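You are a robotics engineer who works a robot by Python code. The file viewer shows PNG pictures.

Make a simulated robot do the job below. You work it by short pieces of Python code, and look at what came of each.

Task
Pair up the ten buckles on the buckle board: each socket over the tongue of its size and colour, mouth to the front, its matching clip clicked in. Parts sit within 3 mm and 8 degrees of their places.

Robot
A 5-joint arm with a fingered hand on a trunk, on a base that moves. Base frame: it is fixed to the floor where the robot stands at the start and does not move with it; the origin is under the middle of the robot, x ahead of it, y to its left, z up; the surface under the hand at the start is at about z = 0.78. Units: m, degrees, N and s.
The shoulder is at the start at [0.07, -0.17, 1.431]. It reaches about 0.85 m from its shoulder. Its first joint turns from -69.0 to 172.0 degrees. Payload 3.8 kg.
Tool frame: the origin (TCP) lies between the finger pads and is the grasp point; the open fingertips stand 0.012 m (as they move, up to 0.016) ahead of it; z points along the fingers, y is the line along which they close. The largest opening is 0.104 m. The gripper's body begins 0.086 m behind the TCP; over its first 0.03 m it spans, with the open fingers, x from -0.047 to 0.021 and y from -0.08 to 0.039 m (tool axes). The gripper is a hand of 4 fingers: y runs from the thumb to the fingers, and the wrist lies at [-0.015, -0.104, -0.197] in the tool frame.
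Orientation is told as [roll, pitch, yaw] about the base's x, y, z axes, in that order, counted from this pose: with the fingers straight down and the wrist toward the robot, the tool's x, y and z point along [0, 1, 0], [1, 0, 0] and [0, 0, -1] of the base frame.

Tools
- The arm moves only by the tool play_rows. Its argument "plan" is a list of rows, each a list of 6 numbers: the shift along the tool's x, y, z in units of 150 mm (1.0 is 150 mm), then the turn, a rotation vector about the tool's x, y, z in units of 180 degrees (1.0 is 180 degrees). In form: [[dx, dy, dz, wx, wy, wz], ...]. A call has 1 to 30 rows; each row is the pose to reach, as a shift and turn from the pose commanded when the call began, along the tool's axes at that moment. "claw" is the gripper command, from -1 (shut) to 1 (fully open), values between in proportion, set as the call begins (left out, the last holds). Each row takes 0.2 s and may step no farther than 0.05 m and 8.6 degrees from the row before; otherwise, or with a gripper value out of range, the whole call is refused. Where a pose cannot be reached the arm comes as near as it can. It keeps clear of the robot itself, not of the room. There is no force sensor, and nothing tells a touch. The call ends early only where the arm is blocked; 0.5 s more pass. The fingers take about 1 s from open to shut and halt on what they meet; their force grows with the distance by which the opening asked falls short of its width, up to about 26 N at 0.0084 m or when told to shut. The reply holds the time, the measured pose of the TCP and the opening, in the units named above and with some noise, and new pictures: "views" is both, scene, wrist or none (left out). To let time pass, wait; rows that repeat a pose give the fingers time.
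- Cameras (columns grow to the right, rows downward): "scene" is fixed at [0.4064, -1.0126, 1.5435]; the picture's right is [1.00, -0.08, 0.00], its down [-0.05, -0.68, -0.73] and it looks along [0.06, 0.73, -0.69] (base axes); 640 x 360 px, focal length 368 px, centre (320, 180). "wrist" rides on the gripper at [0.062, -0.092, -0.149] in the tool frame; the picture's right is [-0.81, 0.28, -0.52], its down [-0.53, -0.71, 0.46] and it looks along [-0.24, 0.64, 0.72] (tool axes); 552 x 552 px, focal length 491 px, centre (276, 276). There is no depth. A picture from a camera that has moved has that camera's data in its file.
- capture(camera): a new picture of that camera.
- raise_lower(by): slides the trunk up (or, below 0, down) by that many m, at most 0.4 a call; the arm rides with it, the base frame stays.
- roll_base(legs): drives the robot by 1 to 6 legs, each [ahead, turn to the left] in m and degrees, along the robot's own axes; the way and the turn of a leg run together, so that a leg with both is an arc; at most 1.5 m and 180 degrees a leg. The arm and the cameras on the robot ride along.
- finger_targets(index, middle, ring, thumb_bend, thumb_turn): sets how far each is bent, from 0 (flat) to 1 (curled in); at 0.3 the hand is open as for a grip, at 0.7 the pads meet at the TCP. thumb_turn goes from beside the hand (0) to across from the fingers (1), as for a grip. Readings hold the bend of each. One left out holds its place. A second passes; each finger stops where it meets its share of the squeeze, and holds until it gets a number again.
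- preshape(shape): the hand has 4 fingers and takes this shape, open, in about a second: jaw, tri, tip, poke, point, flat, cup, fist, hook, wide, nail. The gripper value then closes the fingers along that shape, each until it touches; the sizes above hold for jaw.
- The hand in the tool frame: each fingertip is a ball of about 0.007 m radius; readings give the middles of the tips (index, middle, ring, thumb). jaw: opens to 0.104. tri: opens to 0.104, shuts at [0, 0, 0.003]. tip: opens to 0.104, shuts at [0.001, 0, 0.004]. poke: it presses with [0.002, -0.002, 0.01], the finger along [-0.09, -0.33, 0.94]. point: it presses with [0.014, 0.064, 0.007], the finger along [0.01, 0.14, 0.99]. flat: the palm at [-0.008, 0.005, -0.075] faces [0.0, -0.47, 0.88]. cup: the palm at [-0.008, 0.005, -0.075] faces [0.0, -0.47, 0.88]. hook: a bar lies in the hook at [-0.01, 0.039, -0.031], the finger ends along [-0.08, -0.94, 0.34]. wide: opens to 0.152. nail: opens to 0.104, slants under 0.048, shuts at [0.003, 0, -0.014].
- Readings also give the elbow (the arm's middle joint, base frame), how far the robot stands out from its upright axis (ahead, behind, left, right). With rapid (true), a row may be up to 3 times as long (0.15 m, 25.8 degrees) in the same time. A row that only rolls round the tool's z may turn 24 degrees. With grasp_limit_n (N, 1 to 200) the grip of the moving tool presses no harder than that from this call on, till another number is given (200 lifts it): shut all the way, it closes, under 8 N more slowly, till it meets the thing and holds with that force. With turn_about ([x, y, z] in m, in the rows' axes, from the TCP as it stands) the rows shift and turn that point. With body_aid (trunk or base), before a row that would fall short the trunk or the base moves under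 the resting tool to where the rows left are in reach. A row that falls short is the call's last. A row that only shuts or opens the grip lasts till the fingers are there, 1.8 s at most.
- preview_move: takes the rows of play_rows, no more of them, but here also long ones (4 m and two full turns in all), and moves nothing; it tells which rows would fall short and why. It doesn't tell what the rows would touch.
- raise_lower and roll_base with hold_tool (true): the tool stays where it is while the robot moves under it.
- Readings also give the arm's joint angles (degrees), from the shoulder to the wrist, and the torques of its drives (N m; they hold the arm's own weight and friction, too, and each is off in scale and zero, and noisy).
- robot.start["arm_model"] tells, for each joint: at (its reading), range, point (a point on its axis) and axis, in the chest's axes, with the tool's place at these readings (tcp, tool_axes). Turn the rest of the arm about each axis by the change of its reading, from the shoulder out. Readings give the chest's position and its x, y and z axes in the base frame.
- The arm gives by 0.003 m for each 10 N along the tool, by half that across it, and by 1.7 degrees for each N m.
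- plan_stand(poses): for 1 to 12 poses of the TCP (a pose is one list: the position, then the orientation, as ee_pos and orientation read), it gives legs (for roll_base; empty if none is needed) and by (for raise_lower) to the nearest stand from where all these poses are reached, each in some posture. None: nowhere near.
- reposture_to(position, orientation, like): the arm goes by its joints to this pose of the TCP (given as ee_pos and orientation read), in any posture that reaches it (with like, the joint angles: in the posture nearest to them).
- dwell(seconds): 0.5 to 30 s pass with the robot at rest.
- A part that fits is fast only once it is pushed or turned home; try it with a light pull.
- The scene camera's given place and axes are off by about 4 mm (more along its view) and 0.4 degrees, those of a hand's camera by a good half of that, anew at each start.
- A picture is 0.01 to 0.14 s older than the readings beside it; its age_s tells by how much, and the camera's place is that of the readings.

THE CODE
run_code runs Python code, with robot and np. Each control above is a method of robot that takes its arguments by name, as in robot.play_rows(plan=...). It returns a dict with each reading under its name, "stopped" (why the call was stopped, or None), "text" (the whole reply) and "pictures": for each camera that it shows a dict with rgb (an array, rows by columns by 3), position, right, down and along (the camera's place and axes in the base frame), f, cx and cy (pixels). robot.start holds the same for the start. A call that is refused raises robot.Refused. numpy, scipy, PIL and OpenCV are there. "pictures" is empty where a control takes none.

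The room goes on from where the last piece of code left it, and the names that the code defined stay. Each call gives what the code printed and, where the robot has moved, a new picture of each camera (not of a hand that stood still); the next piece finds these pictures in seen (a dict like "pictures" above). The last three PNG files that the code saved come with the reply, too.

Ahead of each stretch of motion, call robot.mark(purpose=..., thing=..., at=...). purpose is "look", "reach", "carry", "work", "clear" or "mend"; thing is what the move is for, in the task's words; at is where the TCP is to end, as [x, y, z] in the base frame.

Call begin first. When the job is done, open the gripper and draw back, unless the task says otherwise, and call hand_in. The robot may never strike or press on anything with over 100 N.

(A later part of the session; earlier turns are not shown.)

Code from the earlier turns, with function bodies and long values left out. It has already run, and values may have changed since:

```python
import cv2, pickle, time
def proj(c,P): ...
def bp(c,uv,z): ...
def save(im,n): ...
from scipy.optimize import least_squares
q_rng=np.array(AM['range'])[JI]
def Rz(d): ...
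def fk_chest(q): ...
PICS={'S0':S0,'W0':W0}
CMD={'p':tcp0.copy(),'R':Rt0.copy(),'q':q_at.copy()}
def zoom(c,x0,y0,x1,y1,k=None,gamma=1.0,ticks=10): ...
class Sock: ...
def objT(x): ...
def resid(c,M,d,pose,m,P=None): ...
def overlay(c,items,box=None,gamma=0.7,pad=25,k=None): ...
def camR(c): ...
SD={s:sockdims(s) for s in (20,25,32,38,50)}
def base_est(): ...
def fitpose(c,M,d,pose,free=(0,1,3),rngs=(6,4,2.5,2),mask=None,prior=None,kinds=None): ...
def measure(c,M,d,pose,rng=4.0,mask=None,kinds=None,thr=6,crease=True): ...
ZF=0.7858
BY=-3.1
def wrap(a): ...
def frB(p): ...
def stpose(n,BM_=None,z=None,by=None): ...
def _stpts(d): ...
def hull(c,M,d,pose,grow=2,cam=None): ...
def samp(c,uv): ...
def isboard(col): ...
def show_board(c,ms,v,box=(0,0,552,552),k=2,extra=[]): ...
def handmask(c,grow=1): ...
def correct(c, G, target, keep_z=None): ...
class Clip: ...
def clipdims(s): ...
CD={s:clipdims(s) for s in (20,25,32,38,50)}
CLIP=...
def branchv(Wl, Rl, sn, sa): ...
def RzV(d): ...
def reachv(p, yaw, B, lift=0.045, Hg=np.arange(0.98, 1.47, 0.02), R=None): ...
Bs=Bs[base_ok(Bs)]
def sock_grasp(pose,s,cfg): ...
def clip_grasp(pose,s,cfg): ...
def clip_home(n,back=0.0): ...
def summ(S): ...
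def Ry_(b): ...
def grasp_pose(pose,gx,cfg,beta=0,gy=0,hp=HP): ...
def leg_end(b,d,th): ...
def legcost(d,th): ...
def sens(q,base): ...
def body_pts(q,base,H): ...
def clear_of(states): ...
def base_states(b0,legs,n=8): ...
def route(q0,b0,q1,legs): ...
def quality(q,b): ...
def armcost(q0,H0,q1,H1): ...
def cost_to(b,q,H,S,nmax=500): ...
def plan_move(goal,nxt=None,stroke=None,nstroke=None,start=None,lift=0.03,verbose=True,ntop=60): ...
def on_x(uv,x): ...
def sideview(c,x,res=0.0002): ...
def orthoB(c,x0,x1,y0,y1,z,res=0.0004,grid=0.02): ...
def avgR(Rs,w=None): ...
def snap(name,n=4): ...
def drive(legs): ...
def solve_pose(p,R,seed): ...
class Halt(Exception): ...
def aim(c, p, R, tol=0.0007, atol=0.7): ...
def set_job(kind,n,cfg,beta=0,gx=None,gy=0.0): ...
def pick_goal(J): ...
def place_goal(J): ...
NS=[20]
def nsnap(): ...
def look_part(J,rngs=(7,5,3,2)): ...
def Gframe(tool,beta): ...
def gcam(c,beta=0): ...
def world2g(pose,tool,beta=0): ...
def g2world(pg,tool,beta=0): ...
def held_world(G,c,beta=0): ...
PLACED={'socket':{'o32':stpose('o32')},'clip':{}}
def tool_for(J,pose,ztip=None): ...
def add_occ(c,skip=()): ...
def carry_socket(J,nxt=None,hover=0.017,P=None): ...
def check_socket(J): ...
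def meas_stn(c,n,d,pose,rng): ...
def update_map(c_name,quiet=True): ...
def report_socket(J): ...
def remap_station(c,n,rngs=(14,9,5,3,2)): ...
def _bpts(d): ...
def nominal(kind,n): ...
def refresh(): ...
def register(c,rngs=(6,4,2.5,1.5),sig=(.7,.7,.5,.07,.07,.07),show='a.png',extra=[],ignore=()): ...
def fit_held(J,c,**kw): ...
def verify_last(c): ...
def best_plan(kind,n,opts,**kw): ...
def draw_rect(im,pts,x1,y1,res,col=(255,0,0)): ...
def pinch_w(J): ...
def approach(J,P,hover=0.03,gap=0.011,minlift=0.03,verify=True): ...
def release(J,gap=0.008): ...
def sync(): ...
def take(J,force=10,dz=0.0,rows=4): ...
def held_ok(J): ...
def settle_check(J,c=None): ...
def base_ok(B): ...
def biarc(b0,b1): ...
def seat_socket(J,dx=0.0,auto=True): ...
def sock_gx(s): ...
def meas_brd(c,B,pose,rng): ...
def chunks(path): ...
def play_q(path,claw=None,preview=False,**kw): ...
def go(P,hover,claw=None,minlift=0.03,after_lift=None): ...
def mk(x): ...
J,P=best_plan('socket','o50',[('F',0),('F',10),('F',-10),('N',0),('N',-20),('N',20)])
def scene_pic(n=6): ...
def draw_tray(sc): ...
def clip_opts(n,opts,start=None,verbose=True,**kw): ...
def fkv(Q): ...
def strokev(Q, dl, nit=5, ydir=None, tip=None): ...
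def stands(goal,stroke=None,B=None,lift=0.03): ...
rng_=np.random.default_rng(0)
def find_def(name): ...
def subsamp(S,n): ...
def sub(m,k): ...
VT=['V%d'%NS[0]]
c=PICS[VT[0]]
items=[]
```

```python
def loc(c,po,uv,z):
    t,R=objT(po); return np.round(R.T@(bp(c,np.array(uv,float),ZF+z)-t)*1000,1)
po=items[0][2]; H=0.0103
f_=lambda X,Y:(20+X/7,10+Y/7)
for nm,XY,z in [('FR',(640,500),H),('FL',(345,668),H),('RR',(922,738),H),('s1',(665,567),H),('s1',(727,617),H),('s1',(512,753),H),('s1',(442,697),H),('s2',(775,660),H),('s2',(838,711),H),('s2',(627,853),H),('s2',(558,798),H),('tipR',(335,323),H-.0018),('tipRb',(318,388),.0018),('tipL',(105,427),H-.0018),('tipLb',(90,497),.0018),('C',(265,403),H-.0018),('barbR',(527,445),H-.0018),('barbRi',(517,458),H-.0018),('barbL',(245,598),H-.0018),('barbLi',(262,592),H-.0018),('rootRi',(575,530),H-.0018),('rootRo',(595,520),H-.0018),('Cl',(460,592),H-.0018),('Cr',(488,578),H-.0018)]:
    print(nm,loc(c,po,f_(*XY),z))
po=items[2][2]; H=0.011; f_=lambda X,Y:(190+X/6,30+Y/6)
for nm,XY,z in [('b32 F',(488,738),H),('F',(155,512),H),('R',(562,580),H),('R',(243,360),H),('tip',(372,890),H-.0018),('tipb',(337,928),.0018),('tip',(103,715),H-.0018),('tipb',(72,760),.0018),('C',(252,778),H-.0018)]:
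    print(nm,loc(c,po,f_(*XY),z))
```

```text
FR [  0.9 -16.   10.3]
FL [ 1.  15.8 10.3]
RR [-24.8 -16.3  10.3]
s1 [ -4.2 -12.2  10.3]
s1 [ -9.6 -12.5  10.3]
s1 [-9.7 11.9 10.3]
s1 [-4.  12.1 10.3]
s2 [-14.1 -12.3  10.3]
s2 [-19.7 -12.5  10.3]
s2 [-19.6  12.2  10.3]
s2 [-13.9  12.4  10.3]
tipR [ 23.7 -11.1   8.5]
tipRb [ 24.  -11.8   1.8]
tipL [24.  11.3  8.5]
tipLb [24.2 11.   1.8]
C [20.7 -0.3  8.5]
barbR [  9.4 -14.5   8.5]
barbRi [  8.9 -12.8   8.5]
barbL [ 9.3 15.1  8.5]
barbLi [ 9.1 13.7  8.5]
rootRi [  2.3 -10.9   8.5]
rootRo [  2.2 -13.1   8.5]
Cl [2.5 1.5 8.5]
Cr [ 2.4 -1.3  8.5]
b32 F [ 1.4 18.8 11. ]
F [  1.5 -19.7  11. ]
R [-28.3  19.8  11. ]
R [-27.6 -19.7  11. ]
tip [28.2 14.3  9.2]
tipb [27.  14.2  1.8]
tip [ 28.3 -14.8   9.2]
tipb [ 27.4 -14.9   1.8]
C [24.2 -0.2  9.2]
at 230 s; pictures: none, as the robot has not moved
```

```python
KEYS=['W','Lb','H','ws','b0','b1','bm','Lp','Lc','yi','wp','wc','zp','xb','hb']
CA=dict(W=39.8,Lb=29.2,H=11.0,ws=4.0,b0=5.1,b1=5.1,bm=4.4,Lp=26.3,Lc=22.5,yi=5.4,wp=2.6,wc=3.2,zp=2.0,xb=9.5,hb=1.4)
CB=dict(W=1.01,Lb=0.45,H=0.097,ws=0,b0=0,b1=0,bm=0,Lp=0.48,Lc=0.4,yi=0.0,wp=0.02,wc=0.03,zp=0,xb=0.17,hb=0)
def cdims(s,A=None,B=None):
    A=A or CA; B=B or CB; return {k:(A[k]+B[k]*(s-32))/1000 for k in KEYS}
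for s in CD: CD[s]=cdims(s)
for n,it in zip(['o25','o20','b32','o38','b38','b20'],items):
    if n!='o20': CLIP[n]=it[2].copy()
for n in CLIP: CLIP[n][:3]+=Rz(CLIP[n][3])@[0.001,0,0]
vis={}
for k,c in PICS.items():
    if not k.startswith('V'): continue
    L=[]
    for n,po in CLIP.items():
        z=camR(c)[2]@(po[:3]-c['position']); uv=proj(c,po[:3])
        if 0.05<z<0.42 and (uv>15).all() and (uv<537).all() and handmask(c)[int(uv[1]),int(uv[0])]==0: L.append((n,round(z,2)))
    if L: vis[k]=L; print(k,'dv' in c,L)
```

```text
V56 True [('o50', np.float64(0.32)), ('b20', np.float64(0.34)), ('b50', np.float64(0.41)), ('o25', np.float64(0.33))]
V57 True [('b20', np.float64(0.32)), ('b50', np.float64(0.4)), ('o25', np.float64(0.32)), ('o20', np.float64(0.4))]
V58 True [('b20', np.float64(0.32)), ('b50', np.float64(0.4)), ('o25', np.float64(0.32)), ('o20', np.float64(0.4))]
V59 True [('o50', np.float64(0.33)), ('b20', np.float64(0.35)), ('o25', np.float64(0.34))]
V69 False [('o25', np.float64(0.25)), ('b32', np.float64(0.3)), ('o20', np.float64(0.33)), ('o38', np.float64(0.32)), ('b38', np.float64(0.4))]
V70 True [('o25', np.float64(0.25)), ('b32', np.float64(0.3)), ('o20', np.float64(0.33)), ('o38', np.float64(0.32)), ('b38', np.float64(0.4))]
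V71 True [('o25', np.float64(0.25)), ('b32', np.float64(0.3)), ('o20', np.float64(0.33)), ('o38', np.float64(0.32)), ('b38', np.float64(0.4))]
V72 True [('o25', np.float64(0.24)), ('b32', np.float64(0.28)), ('o20', np.float64(0.32)), ('o38', np.float64(0.31)), ('b38', np.float64(0.39))]
V73 True [('o25', np.float64(0.24)), ('b32', np.float64(0.28)), ('o20', np.float64(0.32)), ('o38', np.float64(0.31)), ('b38', np.float64(0.39))]
at 230 s; pictures: none, as the robot has not moved
```

```python
c=PICS['V71']; ZR=0.803
rimpts=bp(c,np.array([(20,79.6),(140.7,159.3),(190,192),(260.8,239.7)]),ZR); print(rimpts)
RL=np.polyfit(rimpts[:,0],rimpts[:,1],1); print(RL,np.degrees(np.arctan(RL[0])))
def rim_mask(c):
    xs=np.array([0.31,0.70]); top=np.c_[xs,np.polyval(RL,xs)-0.0012,[ZR,ZR]]; bot=np.c_[xs,np.polyval(RL,xs)+0.004,[ZF-0.004]*2]
    m=np.zeros((552,552),np.uint8)
    if c['position'][1]<np.polyval(RL,c['position'][0]): return m
    T=np.linspace(0,1,30)[:,None]; Pp=np.vstack([top[0]*(1-T)+top[1]*T,(bot[0]*(1-T)+bot[1]*T)[::-1]])
    Pp=Pp[(Pp-c['position'])@camR(c)[2]>0.03]
    if len(Pp)>3: cv2.fillPoly(m,[np.int32(np.round(proj(c,Pp)))],1)
    return m
def others_mask(c,n,poses=None):
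    # clips nearer to the camera hide this one
    m=np.zeros((552,552),np.uint8); dn=np.linalg.norm(CLIP[n][:3]-c['position'])
    for k,po in CLIP.items():
        if k!=n and np.linalg.norm(po[:3]-c['position'])<dn and camR(c)[2]@(po[:3]-c['position'])>0.08:
            m|=hull(c,Clip,CD[int(k[1:])],po)
    return m
def joint_fit(obs,rngs=(4,3,2,1.5),sa=1.0,sb=0.03,keys=KEYS,free_pose=True):
    # obs: list of (camera, name, mask, key of pose); poses in OP
    pk=sorted({o[3] for o in obs}); A0=np.array([CA[k] for k in keys]); B0=np.array([CB[k] for k in keys]); nk=len(keys)
    def un(x):
        A=dict(CA);B=dict(CB); A.update(zip(keys,A0+x[:nk])); B.update(zip(keys,B0+x[nk:2*nk]/15))
        po={k:OP0[k]+np.r_[x[2*nk+3*i]/1000,x[2*nk+3*i+1]/1000,0,x[2*nk+3*i+2],np.zeros(len(OP0[k])-4)] for i,k in enumerate(pk)}
        return A,B,po
    OP0={k:np.array(OP[k]) for k in pk}; x=np.zeros(2*nk+3*len(pk))
    sA=np.array([0.15 if k in('W','H') else sa for k in keys]); sB=np.array([0.004 if k in('W','H') else sb for k in keys])*15
    for rng in rngs:
        A,B,po=un(x); ms=[measure(c,Clip,cdims(int(n[1:]),A,B),po[k],rng=rng,mask=mk_) for c,n,mk_,k in obs]
        def f(x):
            A,B,po=un(x); Ps={s:Clip.pts(cdims(s,A,B))[0] for s in {int(o[1][1:]) for o in obs}}
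            e=np.concatenate([resid(c,None,None,po[k],m,P=Ps[int(n[1:])]) for (c,n,_,k),m in zip(obs,ms)])/0.6
            return np.r_[e/(1+(e/(0.5*rng))**2)**0.25,x[:nk]/sA,x[nk:2*nk]/sB]
        sol=least_squares(f,x); x=sol.x
    A,B,po=un(x); CA.update(A); CB.update(B); OP.update(po)
    for s in CD: CD[s].update(cdims(s))
    print('A',{k:round(float(v),2) for k,v in CA.items()}); print('B',{k:round(float(v),3) for k,v in CB.items()})
    for (c,n,_,k),m in zip(obs,ms):
        e=resid(c,Clip,CD[int(n[1:])],po[k],m); m['rms']=np.sqrt(np.mean(e**2)); print(k,'%.2f/%d'%(m['rms'],len(e)),end='; ')
    print(); return ms
OP={n:CLIP[n].copy() for n in CLIP}; OBS=[]
for k in ['V71','V73']:
    c=PICS[k]
    for n in ['o25','b32','o20','o38','b38']: OBS.append((c,n,handmask(c)|rim_mask(c)|others_mask(c,n),n))
ms=joint_fit(OBS)
for n in ['o25','b32','o20','o38','b38']: print(n,OP[n],(OP[n]-CLIP[n])*[1e3,1e3,1e3,1])
c=PICS['V71']; items=[(Clip,CD[int(o[1][1:])],OP[o[3]],m) for o,m in zip(OBS[:5],ms[:5])]
save(overlay(c,items,box=(20,10,220,160),k=7),'a.png'); save(overlay(c,items,box=(190,30,400,240),k=6),'b.png')
```

```text
[[ 0.5388 -0.4171  0.803 ]
 [ 0.4794 -0.4143  0.803 ]
 [ 0.4526 -0.4129  0.803 ]
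 [ 0.4111 -0.4104  0.803 ]]
[-0.052  -0.3892] -2.9780622905580185
A {'W': 39.79, 'Lb': 28.64, 'H': 11.23, 'ws': 4.13, 'b0': 5.36, 'b1': 5.45, 'bm': 4.46, 'Lp': 26.35, 'Lc': 22.05, 'yi': 5.68, 'wp': 1.81, 'wc': 3.3, 'zp': 2.12, 'xb': 9.51, 'hb': 1.93}
B {'W': 1.01, 'Lb': 0.386, 'H': 0.095, 'ws': 0.007, 'b0': 0.017, 'b1': 0.024, 'bm': 0.008, 'Lp': 0.467, 'Lc': 0.402, 'yi': 0.012, 'wp': 0.065, 'wc': 0.02, 'zp': -0.019, 'xb': 0.17, 'hb': -0.004}
o25 0.33/146; b32 0.21/164; o20 0.42/132; o38 0.20/118; b38 0.29/141; o25 0.30/142; b32 0.22/163; o20 0.44/130; o38 0.23/121; b38 0.27/141; 
o25 [  0.516   -0.4421   0.7858 -12.9264] [-0.0779  0.0347  0.     -0.6804]
b32 [ 0.4396 -0.4822  0.7858 89.4366] [ 0.0788  0.3971  0.     -0.1889]
o20 [ 0.4475 -0.5434  0.7858 15.7934] [ 0.0173 -1.1027  0.      1.2873]
o38 [  0.3691  -0.4866   0.7858 180.2996] [0.0717 0.1598 0.     0.2856]
b38 [ 0.3891 -0.6236  0.7858 26.1085] [0.148  0.4541 0.     0.0582]
at 230 s; pictures: a.png, b.png
```

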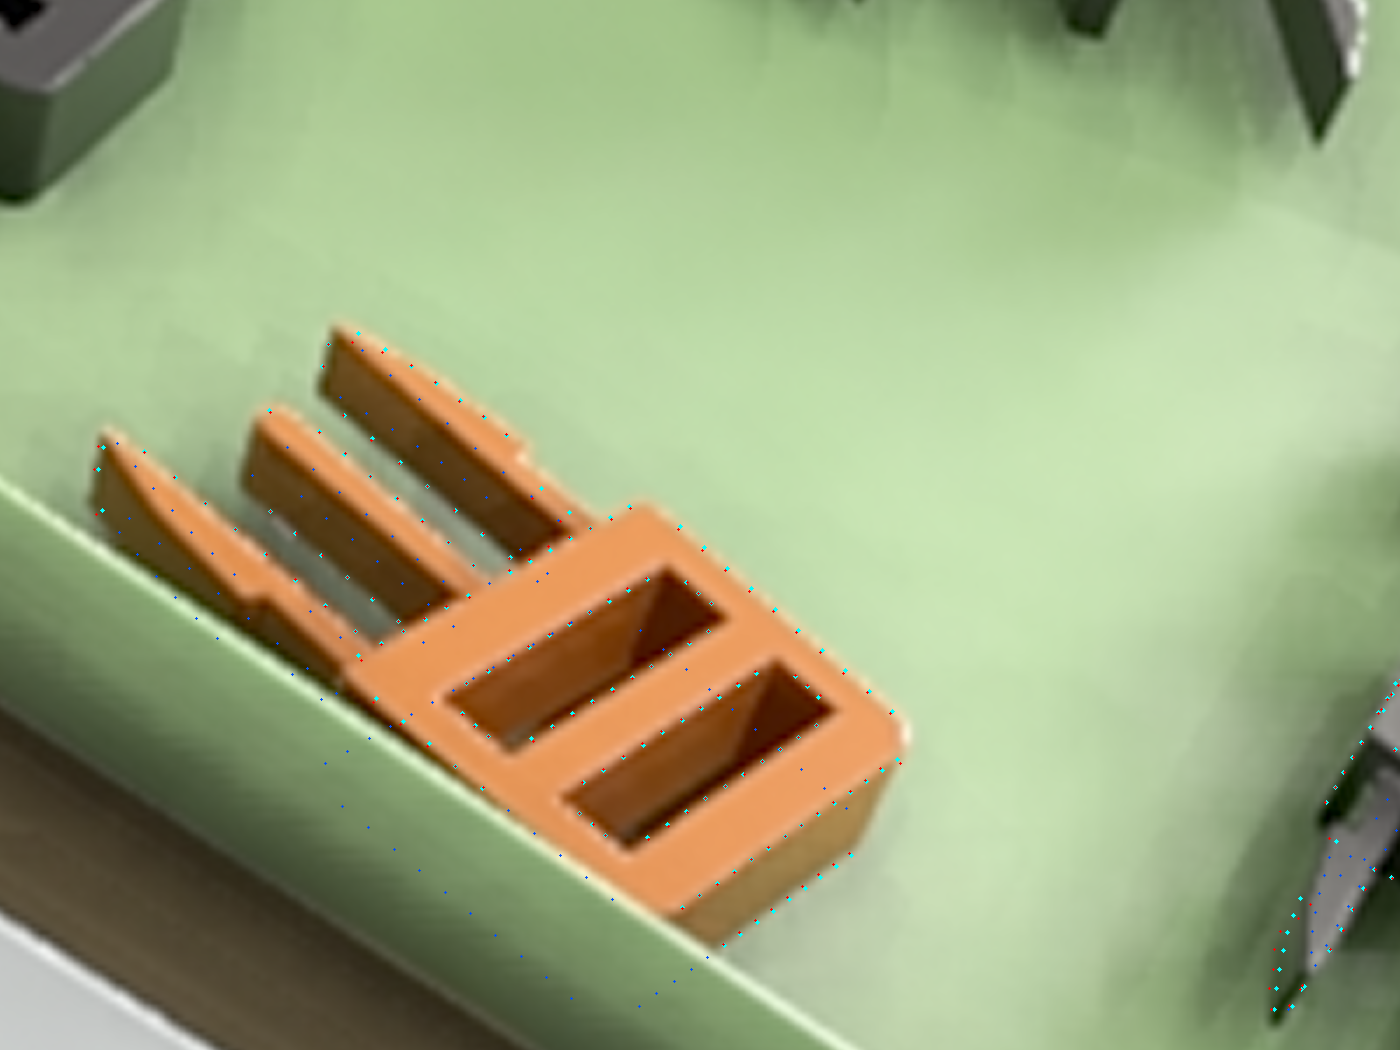

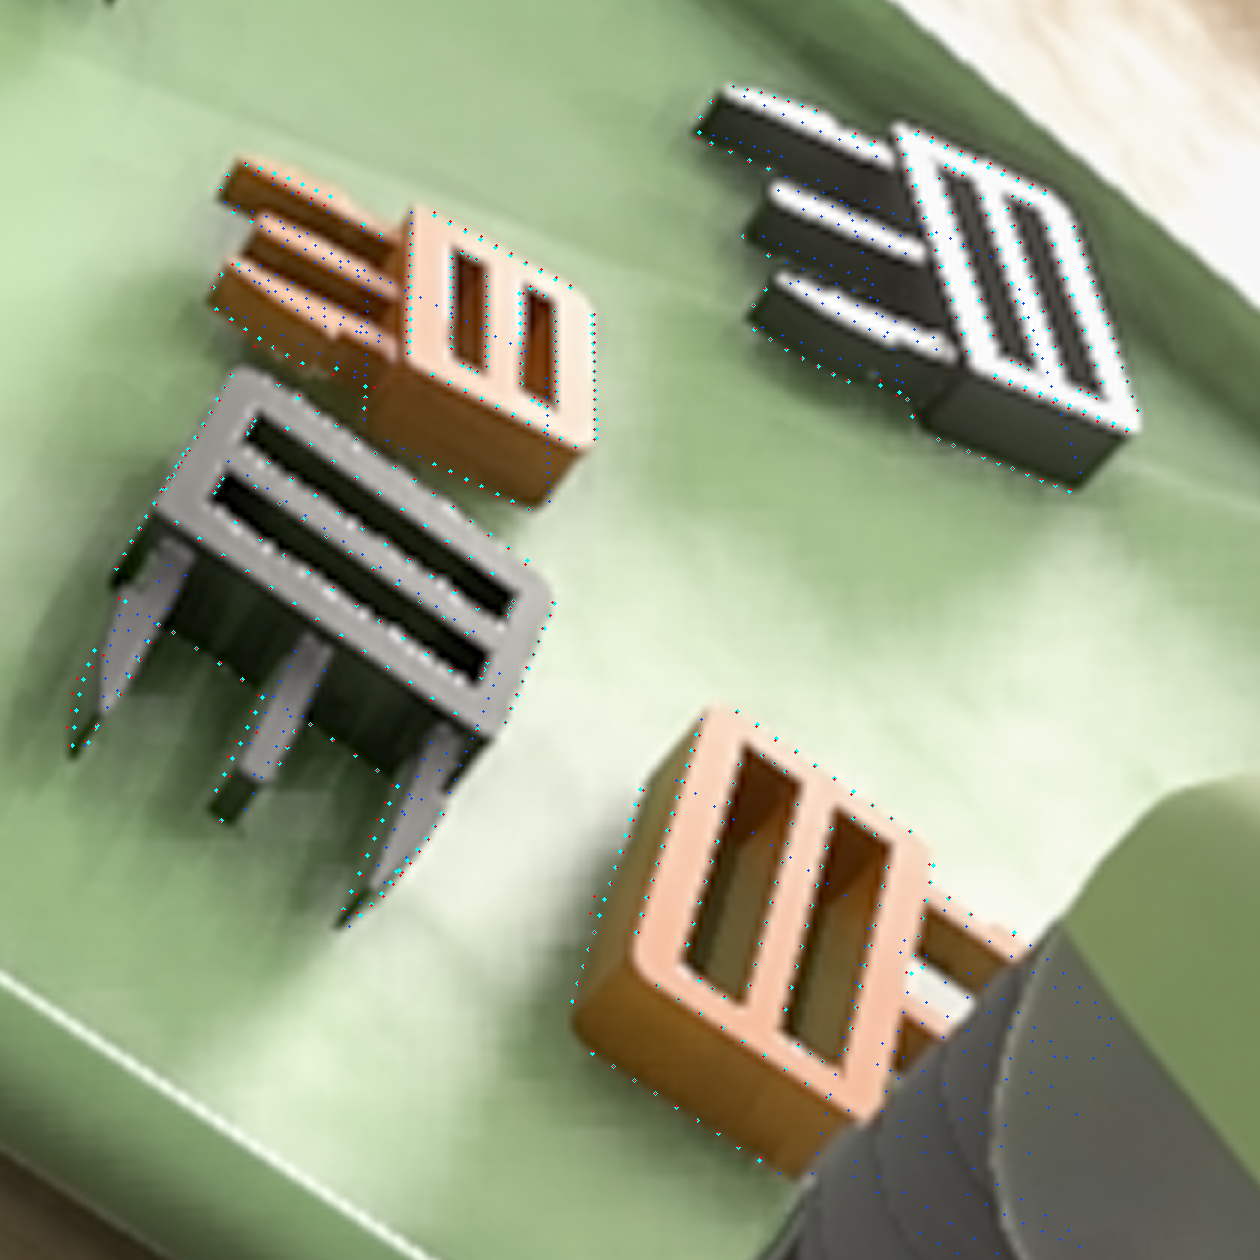

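```python
for n in ['o25','b32','o20','o38','b38']: CLIP[n]=OP[n].copy()
_set_job0=set_job
def set_job(kind,n,cfg,beta=0,gx=None,gy=0.0):
    if kind=='clip' and gx is None: gx=-0.42*CD[int(n[1:])]['Lb']
    return _set_job0(kind,n,cfg,beta,gx,gy)
def slide_path(dls,dyaw=0.0,q0=None):
    # dls: cumulative shifts of the pinch point (base frame)
    q0=CMD['q'] if q0 is None else q0; Rb=Rz(base_est()[2]); dls=np.atleast_2d(dls); y0=fk_chest(q0)[1][:,1]
    dy=np.broadcast_to(dyaw,len(dls)); Y=np.array([Rz(a)@y0 for a in dy])
    Q,db,e=strokev(np.tile(q0,(len(dls),1)),dls@Rb,nit=10,ydir=Y)
    assert e.max()<2e-5,e
    assert np.all((Q>q_rng[:,0]+0.5)&(Q<q_rng[:,1]-0.5)),Q
    return list(Q),db
R_=clip_opts('b20',[('N',0),('N',-10),('N',10)])
```

```text
b20 N 0 total 8.3 | legs [[0.0, 15.0]] base [-0.06 -0.06 40.43] q [-54.  77.  57.  10. 107.] H 1.27/1.39 base | legs [[0.0, 7.5]] base [-0.06 -0.06 47.93] q [-61.  87.  77.  35.  54.] H 1.28/1.31
b20 N -10 total 8.4 | legs [[0.0, 27.5], [-0.04, 1.79]] base [-0.09 -0.09 54.73] q [-53.  65.  50.   1. 103.] H 1.32/1.43 base | legs [] base [-0.09 -0.09 54.73] q [-56.  76.  77.  25.  44.] H 1.31/1.36
b20 N 10 total 9.2 | legs [] base [-0.06 -0.06 25.43] q [-53.  96.  65.  18. 121.] H 1.18/1.37 base | legs [[-0.02, 17.5]] base [-0.07 -0.07 42.93] q [-60. 100.  74.  48.  68.] H 1.21/1.25
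at 230 s; pictures: none, as the robot has not moved
```

```python
def look_part(J,rngs=(7,5,3,2),mask=None):
    c=nsnap(); p0=np.array(J['db'][J['n']]); mk_=handmask(c)
    if J['kind']=='clip': mk_=mk_|rim_mask(c)|others_mask(c,J['n'])
    p,m=fitpose(c,J['M'],J['d'],p0,rngs=rngs,mask=mk_)
    print('fit',p,'moved mm',(p[:2]-p0[:2])*1000,'deg %.1f'%(p[3]-p0[3]),'rms %.2f n %d'%(m['rms'],m['n']),m['sd'])
    J['c']=c; J['pose']=p; save(overlay(c,[(J['M'],J['d'],p,m)],pad=45,k=5,gamma=0.6),'a.png'); return c
_,J,P,P2=R_[0]
c=approach(J,P)
```

```text
register dv [-0.75 -0.55 -0.03  0.01  0.04 -0.  ] sd [0.1  0.12 0.29] rms 0.17 {'b25': 28, 'o50': 53, 'B': 8, 'sb25': 10}
CHECK orange 50 mm socket off mm [-0.31 -0.48  0.  ] deg 0.2 rms 0.28 n 115
base [-0.0606 -0.057  40.2788] miss [-0.0003 -0.0001 -0.1524]
z cmd 0.8267 ee [0.5727, -0.4713, 0.8257] [-0.1, 0.0, 2.3] w 0.0385 tips [0.0, 0.0271, 0.004] [-0.0008, -0.0267, 0.0023] tq [-0.79 11.21 -0.82 -0.11 -0.02] dq [-0.09  0.09  0.04 -0.26  0.08]
fit [  0.5735  -0.4807   0.7858 -86.7565] moved mm [-0.2319  0.7121] deg 0.8 rms 0.47 n 136 [0.0526 0.0456 0.2113]
at 238 s; pictures: scene, wrist, c.png, a.png
```

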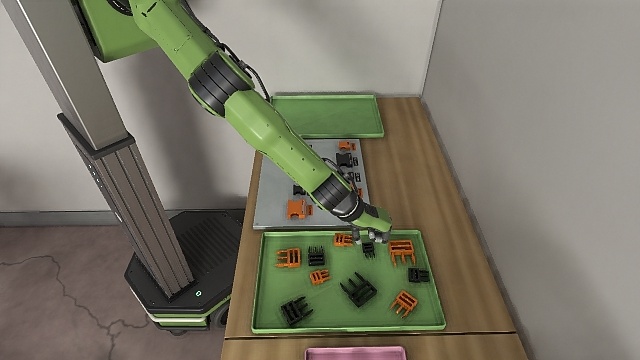

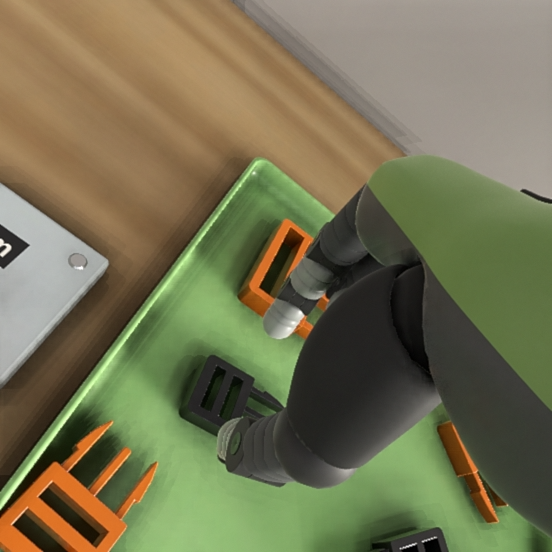

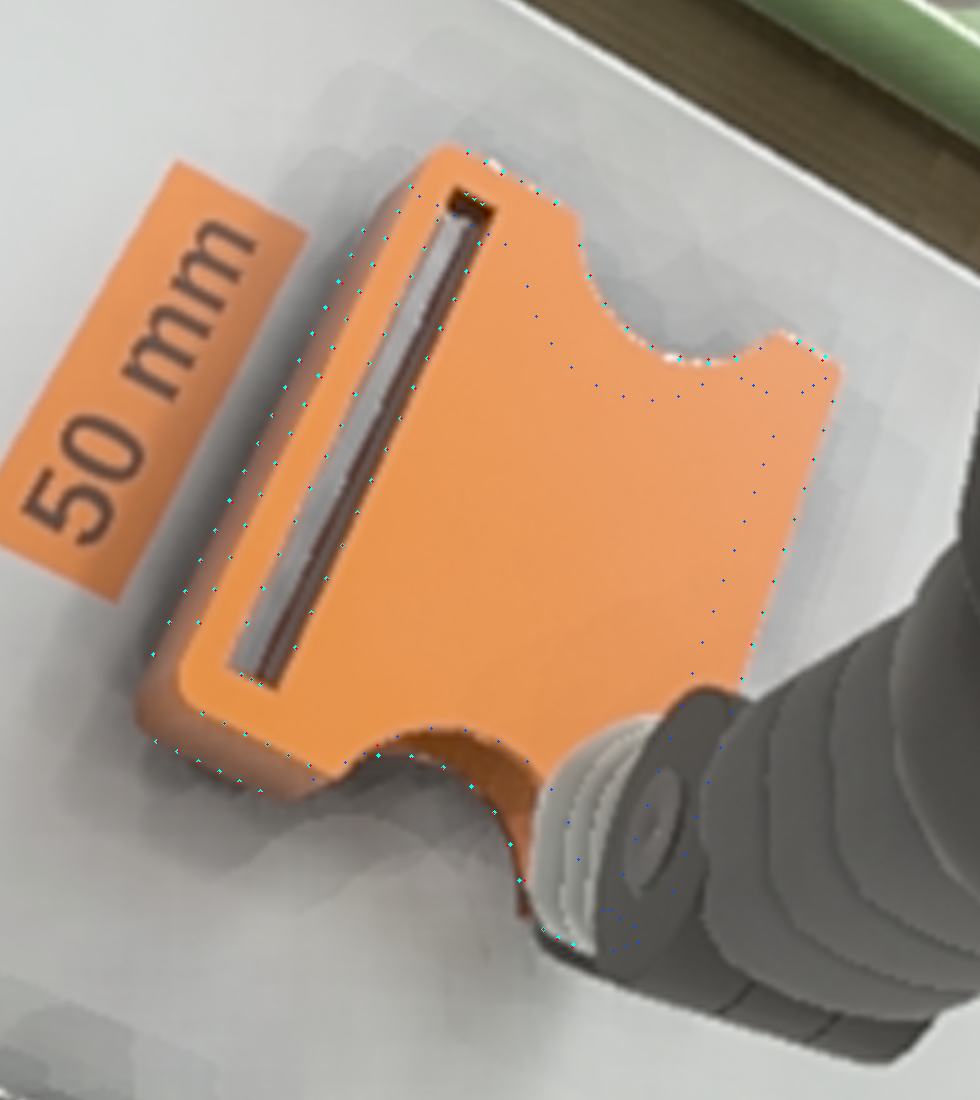

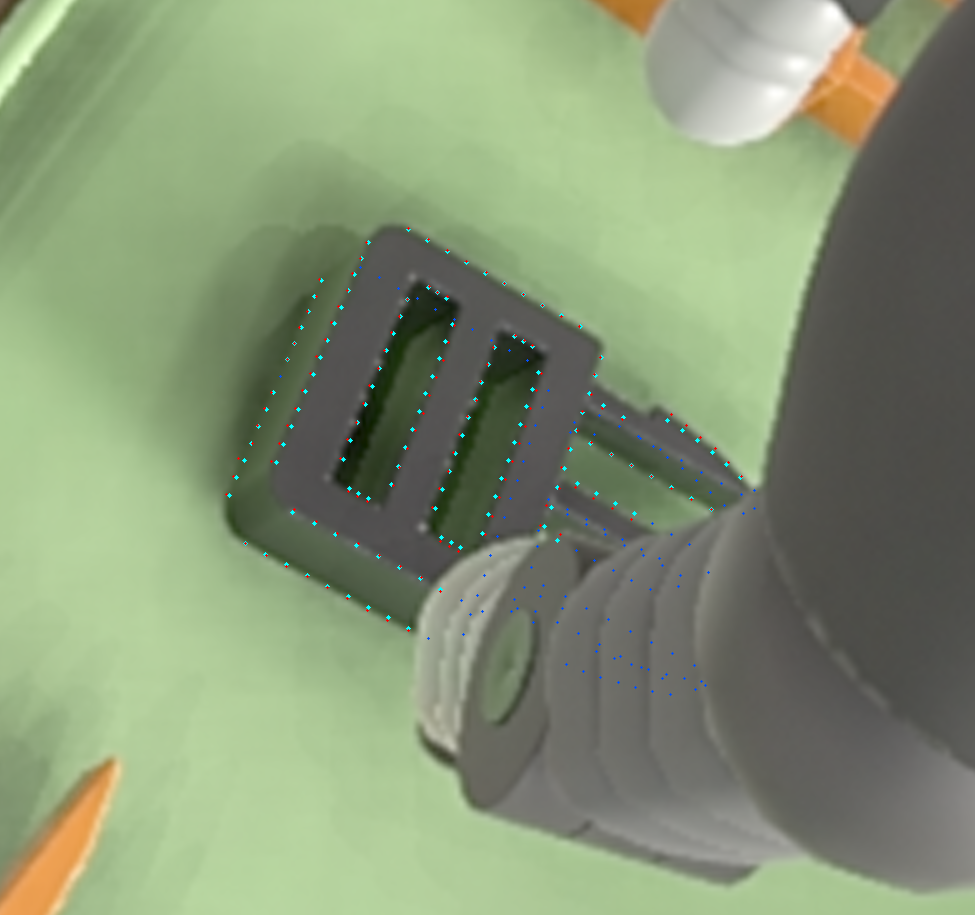

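```python
def add_obs(J,refit=True):
    c=J['c']; key='%s@%d'%(J['n'],NS[0]); OP[key]=J['pose'].copy()
    OBS.append((c,J['n'],handmask(c)|rim_mask(c)|others_mask(c,J['n']),key))
    ms=joint_fit(OBS,rngs=(2.5,1.5),sa=0.5,sb=0.02); J['pose']=OP[key].copy(); print(J['pose'])
    save(overlay(c,[(Clip,J['d'],J['pose'],ms[-1])],pad=45,k=5,gamma=0.6),'a.png')
add_obs(J)
take(J,force=200,dz=0.0007)
print(held_ok(J))
```

```text
A {'W': 39.79, 'Lb': 28.59, 'H': 11.28, 'ws': 4.12, 'b0': 5.31, 'b1': 5.45, 'bm': 4.44, 'Lp': 26.34, 'Lc': 22.03, 'yi': 5.72, 'wp': 1.79, 'wc': 3.19, 'zp': 2.14, 'xb': 9.53, 'hb': 2.17}
B {'W': 1.009, 'Lb': 0.378, 'H': 0.093, 'ws': 0.015, 'b0': 0.024, 'b1': 0.024, 'bm': 0.018, 'Lp': 0.466, 'Lc': 0.403, 'yi': 0.018, 'wp': 0.073, 'wc': 0.021, 'zp': -0.022, 'xb': 0.169, 'hb': -0.025}
o25 0.31/147; b32 0.21/164; o20 0.44/132; o38 0.21/118; b38 0.28/140; o25 0.33/141; b32 0.23/164; o20 0.44/126; o38 0.23/120; b38 0.27/141; b20@75 0.33/136; 
[  0.5734  -0.4807   0.7858 -86.8629]
aim: shift mm [ -0.1409   1.0559 -29.1919] yaw 0.86 tilt [0.1641 0.0424]
z cmd 0.7975 ee [0.5724, -0.4716, 0.7968] [-0.2, 0.0, 3.2] w 0.0384 tips [0.0, 0.0271, 0.004] [-0.0008, -0.0267, 0.0023] tq [-0.83 11.21 -1.19 -0.1  -0.01] dq [-0.1   0.2   0.13 -0.29  0.04]
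z cmd 0.7975 ee [0.5721, -0.4718, 0.7964] [-0.2, 0.0, 3.2] w 0.0236 tips [-0.0002, 0.0199, 0.0044] [-0.0015, -0.0176, 0.002] tq [-1.45 11.79 -0.82 -0.04  0.04] dq [-0.    0.1   0.23 -0.39  0.04]
expected [  9.9   0.2 -10.8] [-0.1 -0.   0.1]
held mm [ 11.3   1.5 -10.5] deg [ 1.1 -0.2 -0.6] rms 0.40 n 74 [0.34 0.37 0.44 0.44 0.61 0.97]
True
at 241 s; pictures: scene, wrist, a.png, b.png
```

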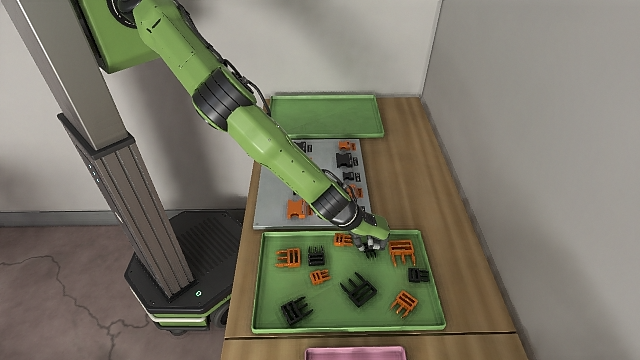

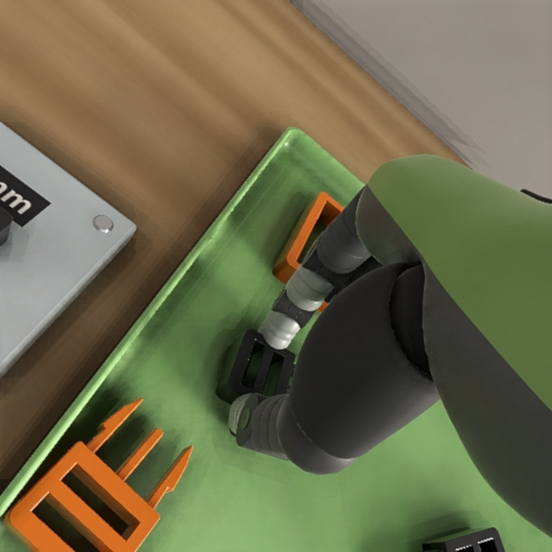

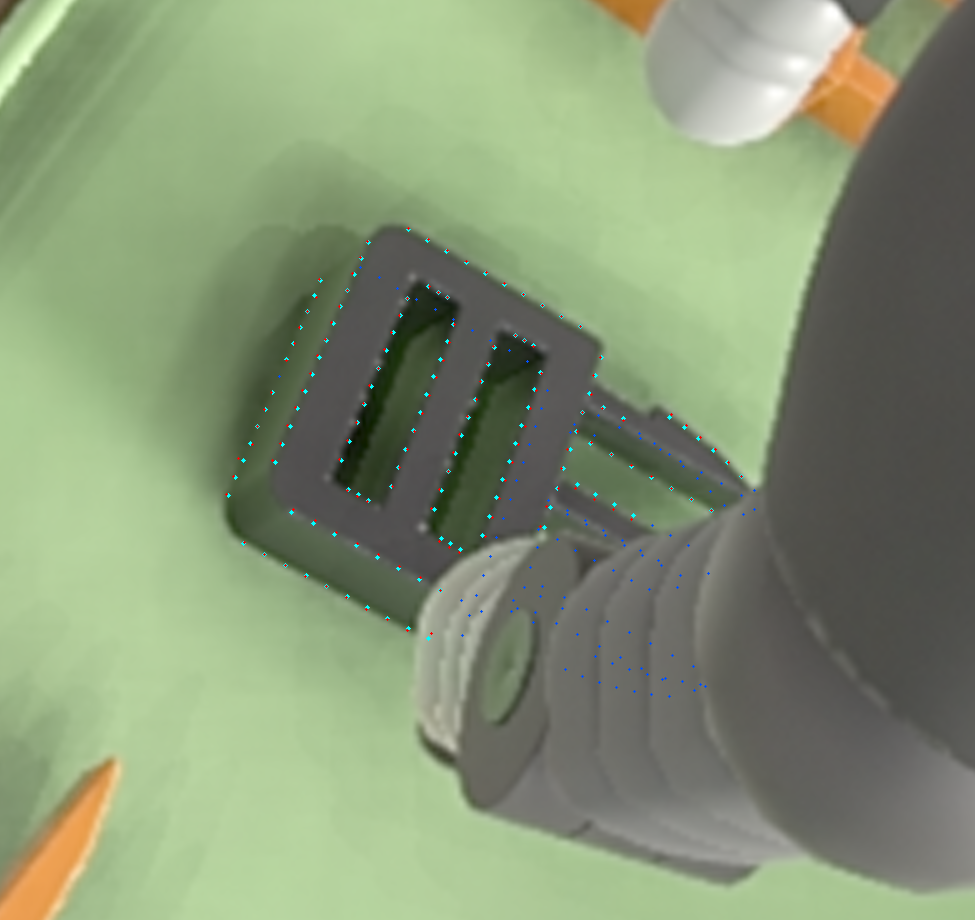

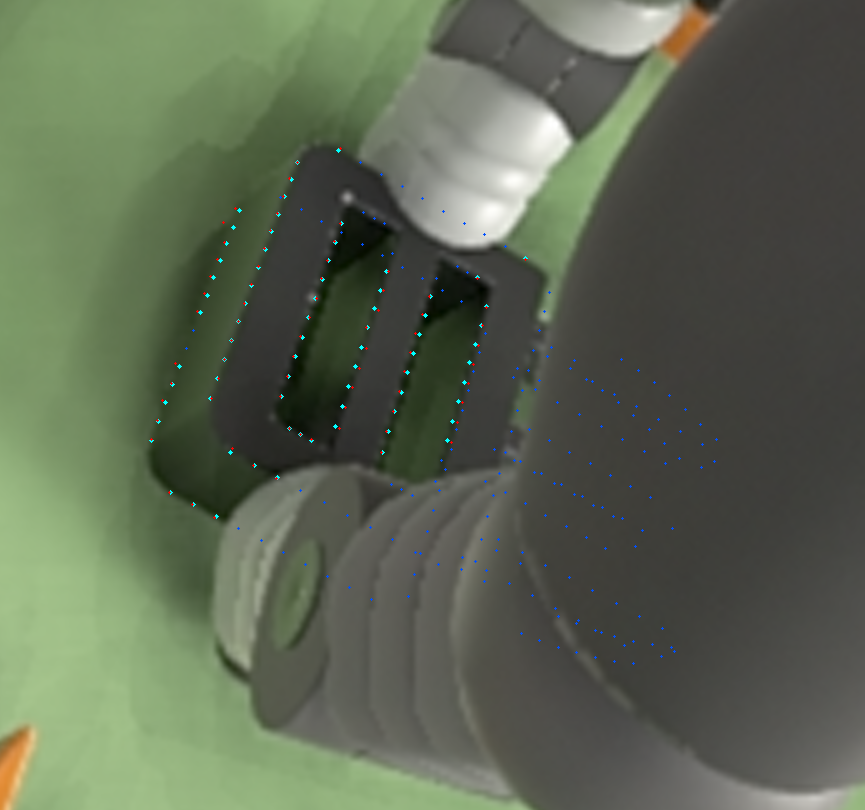

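```python
cA=PICS['V%d'%(NS[0]-1)]; cB=PICS['V%d'%NS[0]]; print(NS)
for cc in (cA,cB):
    p,m=fitpose(cc,Clip,CD[50],CLIP['o50'],rngs=(7,5,3,2)); print(p,m['rms'],m['n'])
    p2,m2=fitpose(cc,Clip,CD[25],CLIP['o25'],rngs=(7,5,3,2)); print(p2,m2['rms'],m2['n'])
save(zoom(cA,210,140,370,330,k=6)[0],'a.png'); save(zoom(cB,240,110,400,300,k=6)[0],'b.png')
```

```text
[76]
[  0.654   -0.4935   0.7858 -92.5114] 0.33883367396110864 59
[  0.5158  -0.4407   0.7858 -12.4246] 0.3794150625133389 125
[  0.6542  -0.4945   0.7858 -91.7723] 0.3533717566863801 41
[  0.5157  -0.4416   0.7858 -12.5697] 0.40523335372383573 140
at 241 s; pictures: a.png, b.png
```

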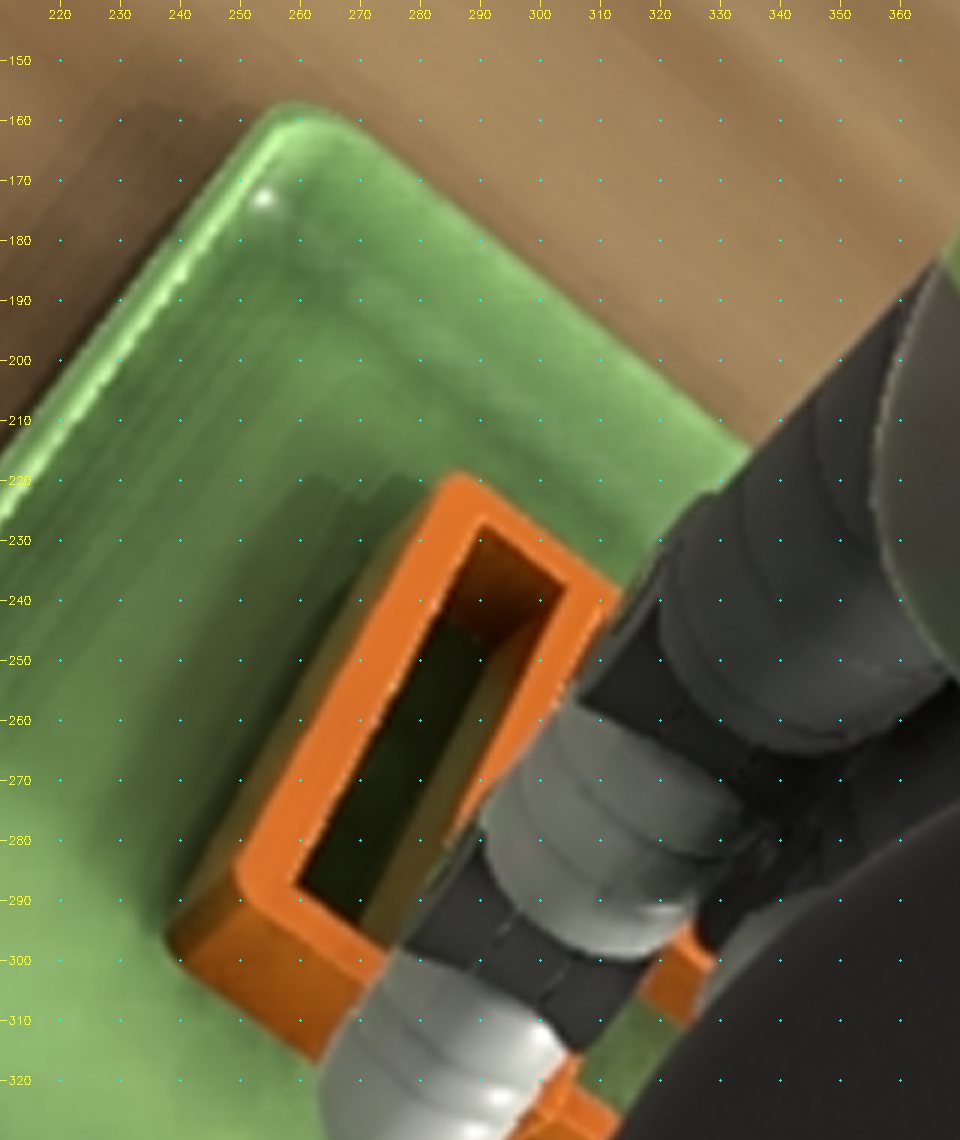

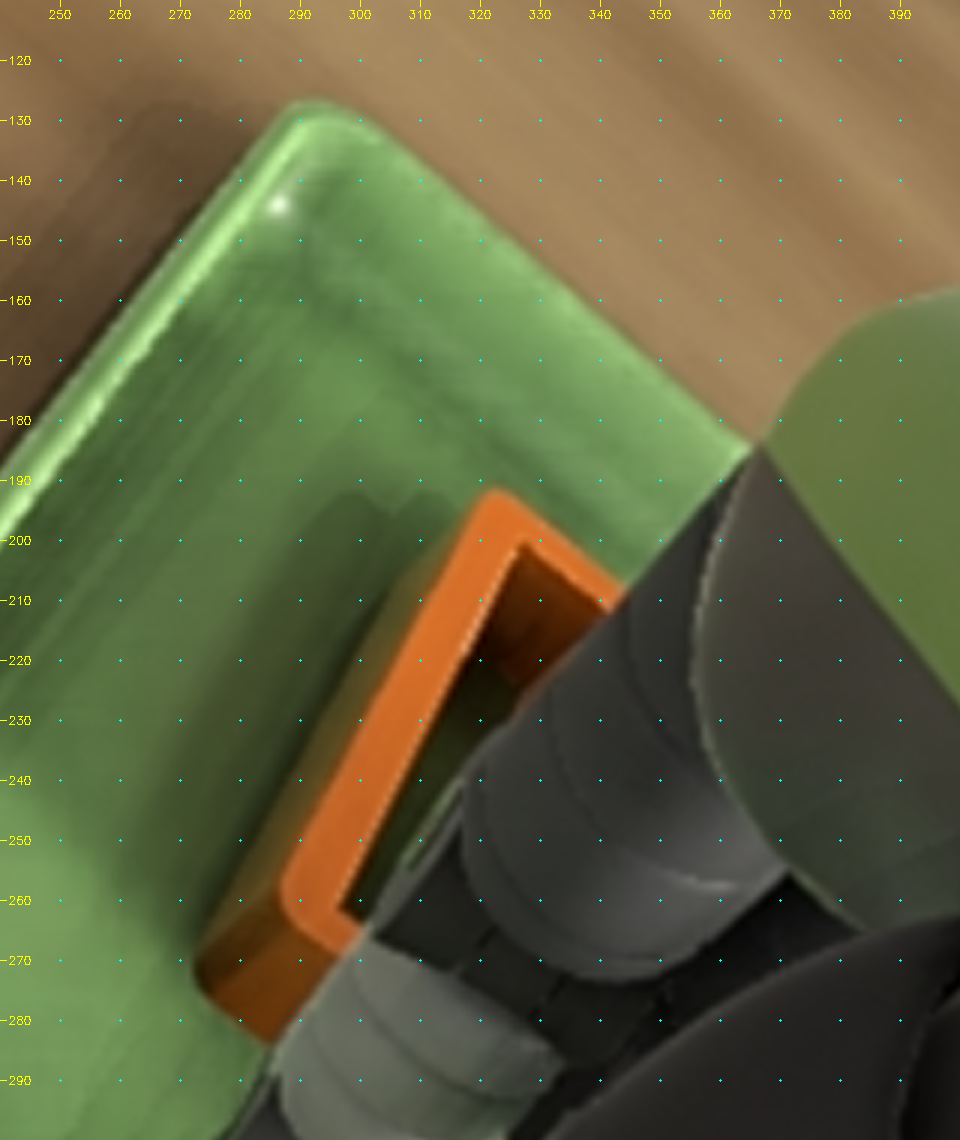

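```python
for z in (0.799,0.801,0.803,0.805):
    print(z,np.round(bp(cA,np.array([(280,170.5),(333,214),(240,178),(215,211)]),z)[:,:2]*1000,1).tolist(),np.round(bp(cB,np.array([(312,139.5),(364,183.5),(270,150.5),(245,183)]),z)[:,:2]*1000,1).tolist())
print('foot',bp(cA,np.array([(280,200.),(310,224)]),ZF),bp(cB,np.array([(312,176.),(340,199)]),ZF))
CLIP['o50']=np.array([0.6541,-0.494,ZF,-92.3]); t,R=objT(CLIP['o50']); print('o50 far side',t+R@[-0.42*CD[50]['Lb'],CD[50]['W']/2,0])
```

```text
0.799 [[714.8, -444.1], [712.3, -486.0], [687.7, -426.4], [655.4, -424.5]] [[714.8, -443.3], [713.2, -482.2], [682.9, -426.9], [651.2, -425.2]]
0.801 [[712.2, -443.8], [709.7, -485.2], [685.3, -426.2], [653.5, -424.4]] [[711.7, -442.9], [710.1, -481.3], [680.1, -426.7], [648.9, -425.0]]
0.803 [[709.6, -443.4], [707.2, -484.4], [683.0, -426.1], [651.5, -424.3]] [[708.6, -442.6], [706.9, -480.4], [677.4, -426.6], [646.6, -424.9]]
0.805 [[707.0, -443.1], [704.6, -483.6], [680.7, -425.9], [649.6, -424.2]] [[705.4, -442.2], [703.8, -479.5], [674.7, -426.4], [644.3, -424.7]]
foot [[ 0.7086 -0.4551  0.7858]
 [ 0.7073 -0.4792  0.7858]] [[ 0.7063 -0.456   0.7858]
 [ 0.7055 -0.4771  0.7858]]
o50 far side [ 0.6836 -0.4803  0.7858]
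at 241 s; pictures: none, as the robot has not moved
```

```python
GAP0=0.004
def sock_now(n): return PLACED['socket'][n]
def clip_start(J):
    sp=sock_now(J['n']); p=stpose(J['n']).copy(); p[:2]=sp[:2]
    p[:3]+=Rz(sp[3])@[-SD[J['s']]['Lf'],0,0]+Rz(BY)@[-J['d']['Lp']-GAP0,0,0]; return p
def clip_rel(J,c,G=None):
    # clip's front face against the socket's mouth, board axes (mm, deg)
    hw,Rw=held_world(J['G'] if G is None else G,c,J['beta']); sp=sock_now(J['n']); mouth=sp[:3]+Rz(sp[3])@[-SD[J['s']]['Lf'],0,0]
    o=Rz(-BY)@(hw[:3]-mouth); tip=Rz(-BY)@(hw[:3]+Rw@[J['d']['Lp'],0,0]-mouth)
    print('face - mouth mm',np.round(o*1000,2),'prong tips',np.round(tip*1000,2),'yaw %.2f (socket %.2f)'%(wrap(hw[3]-BY),wrap(sp[3]-BY)),'pitch up %.1f roll %.1f'%(np.degrees(np.arcsin(Rw[2,0])),np.degrees(np.arcsin(Rw[2,1]))))
    return o,hw,Rw
def check_clip(J,prior=[4,4,0.5,5,1.2,2.5],rngs=(5,3,2),show='a.png',ignore=True):
    c=nsnap(); fit_held(J,c,prior=prior,rngs=rngs); register(c,show=None,ignore=(J['n'],) if ignore else ()); J['c']=c
    o,hw,Rw=clip_rel(J,c)
    if show: save(overlay(c,[(Clip,J['d'],(hw[:3],Rw),None),(Sock,SD[J['s']],sock_now(J['n']),None)],pad=40,k=5,gamma=0.6),show)
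    return o
def carry_clip(J,nxt=None,hover=0.012,P=None):
    goal=tool_for(J,clip_start(J)); stroke=Rz(BY)@[J['d']['Lp']+GAP0+0.004,0,0]
    P=P or plan_move(goal,nxt,stroke=stroke)
    robot.mark(purpose='carry',thing=J['name'],at=[float(x) for x in goal[0]])
    go(P,hover); check_clip(J,ignore=False)
    print('pivot over the stroke',slide_path([stroke])[1])
Jn=set_job('clip','o50','N',10)
carry_clip(J,pick_goal(Jn))
```

```text
cost 7.5 (4.2) legs [[0.002, 12.5], [-0.045, 1.974]] base [-0.0857 -0.092  54.7256] q [-59.7  82.1  72.8  35.3  56.1] H 1.286 Hc 1.318 base wall -0.111 sens [array([-0.651, -0.12 ]), np.float64(-0.001), np.float64(3.69)]
base [-0.0849 -0.0903 54.5775] miss [ 0.0008  0.0017 -0.148 ]
z cmd 0.8163 ee [0.5038, -0.2109, 0.816] [0.3, 0.0, 85.6] w 0.0223 tips [-0.0002, 0.0199, 0.0044] [0.0014, -0.0173, 0.0025] tq [ 0.4   8.52  0.11  0.39 -0.01] dq [-0.02  0.15 -0.1   0.21  0.26]
held mm [ 10.6   0.8 -10.4] deg [-1.8  0.1 -0.5] rms 0.32 n 73 [0.31 0.37 0.43 0.45 0.61 0.91]
register dv [-0.07  0.25 -1.37  0.01 -0.02  0.04] sd [0.04 0.08 0.11] rms 0.18 {'b38': 50, 'o20': 56, 'o32': 52, 'b25': 44, 'b20': 44, 'B': 40, 'sb38': 81, 'so20': 80, 'so38': 16}
face - mouth mm [-25.74  -2.11  10.77] prong tips [-5.02 -3.18 10.88] yaw -2.93 (socket 1.14) pitch up 0.3 roll 0.1
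pivot over the stroke [-6.856]
at 248 s; pictures: scene, wrist, b.png, a.png
```

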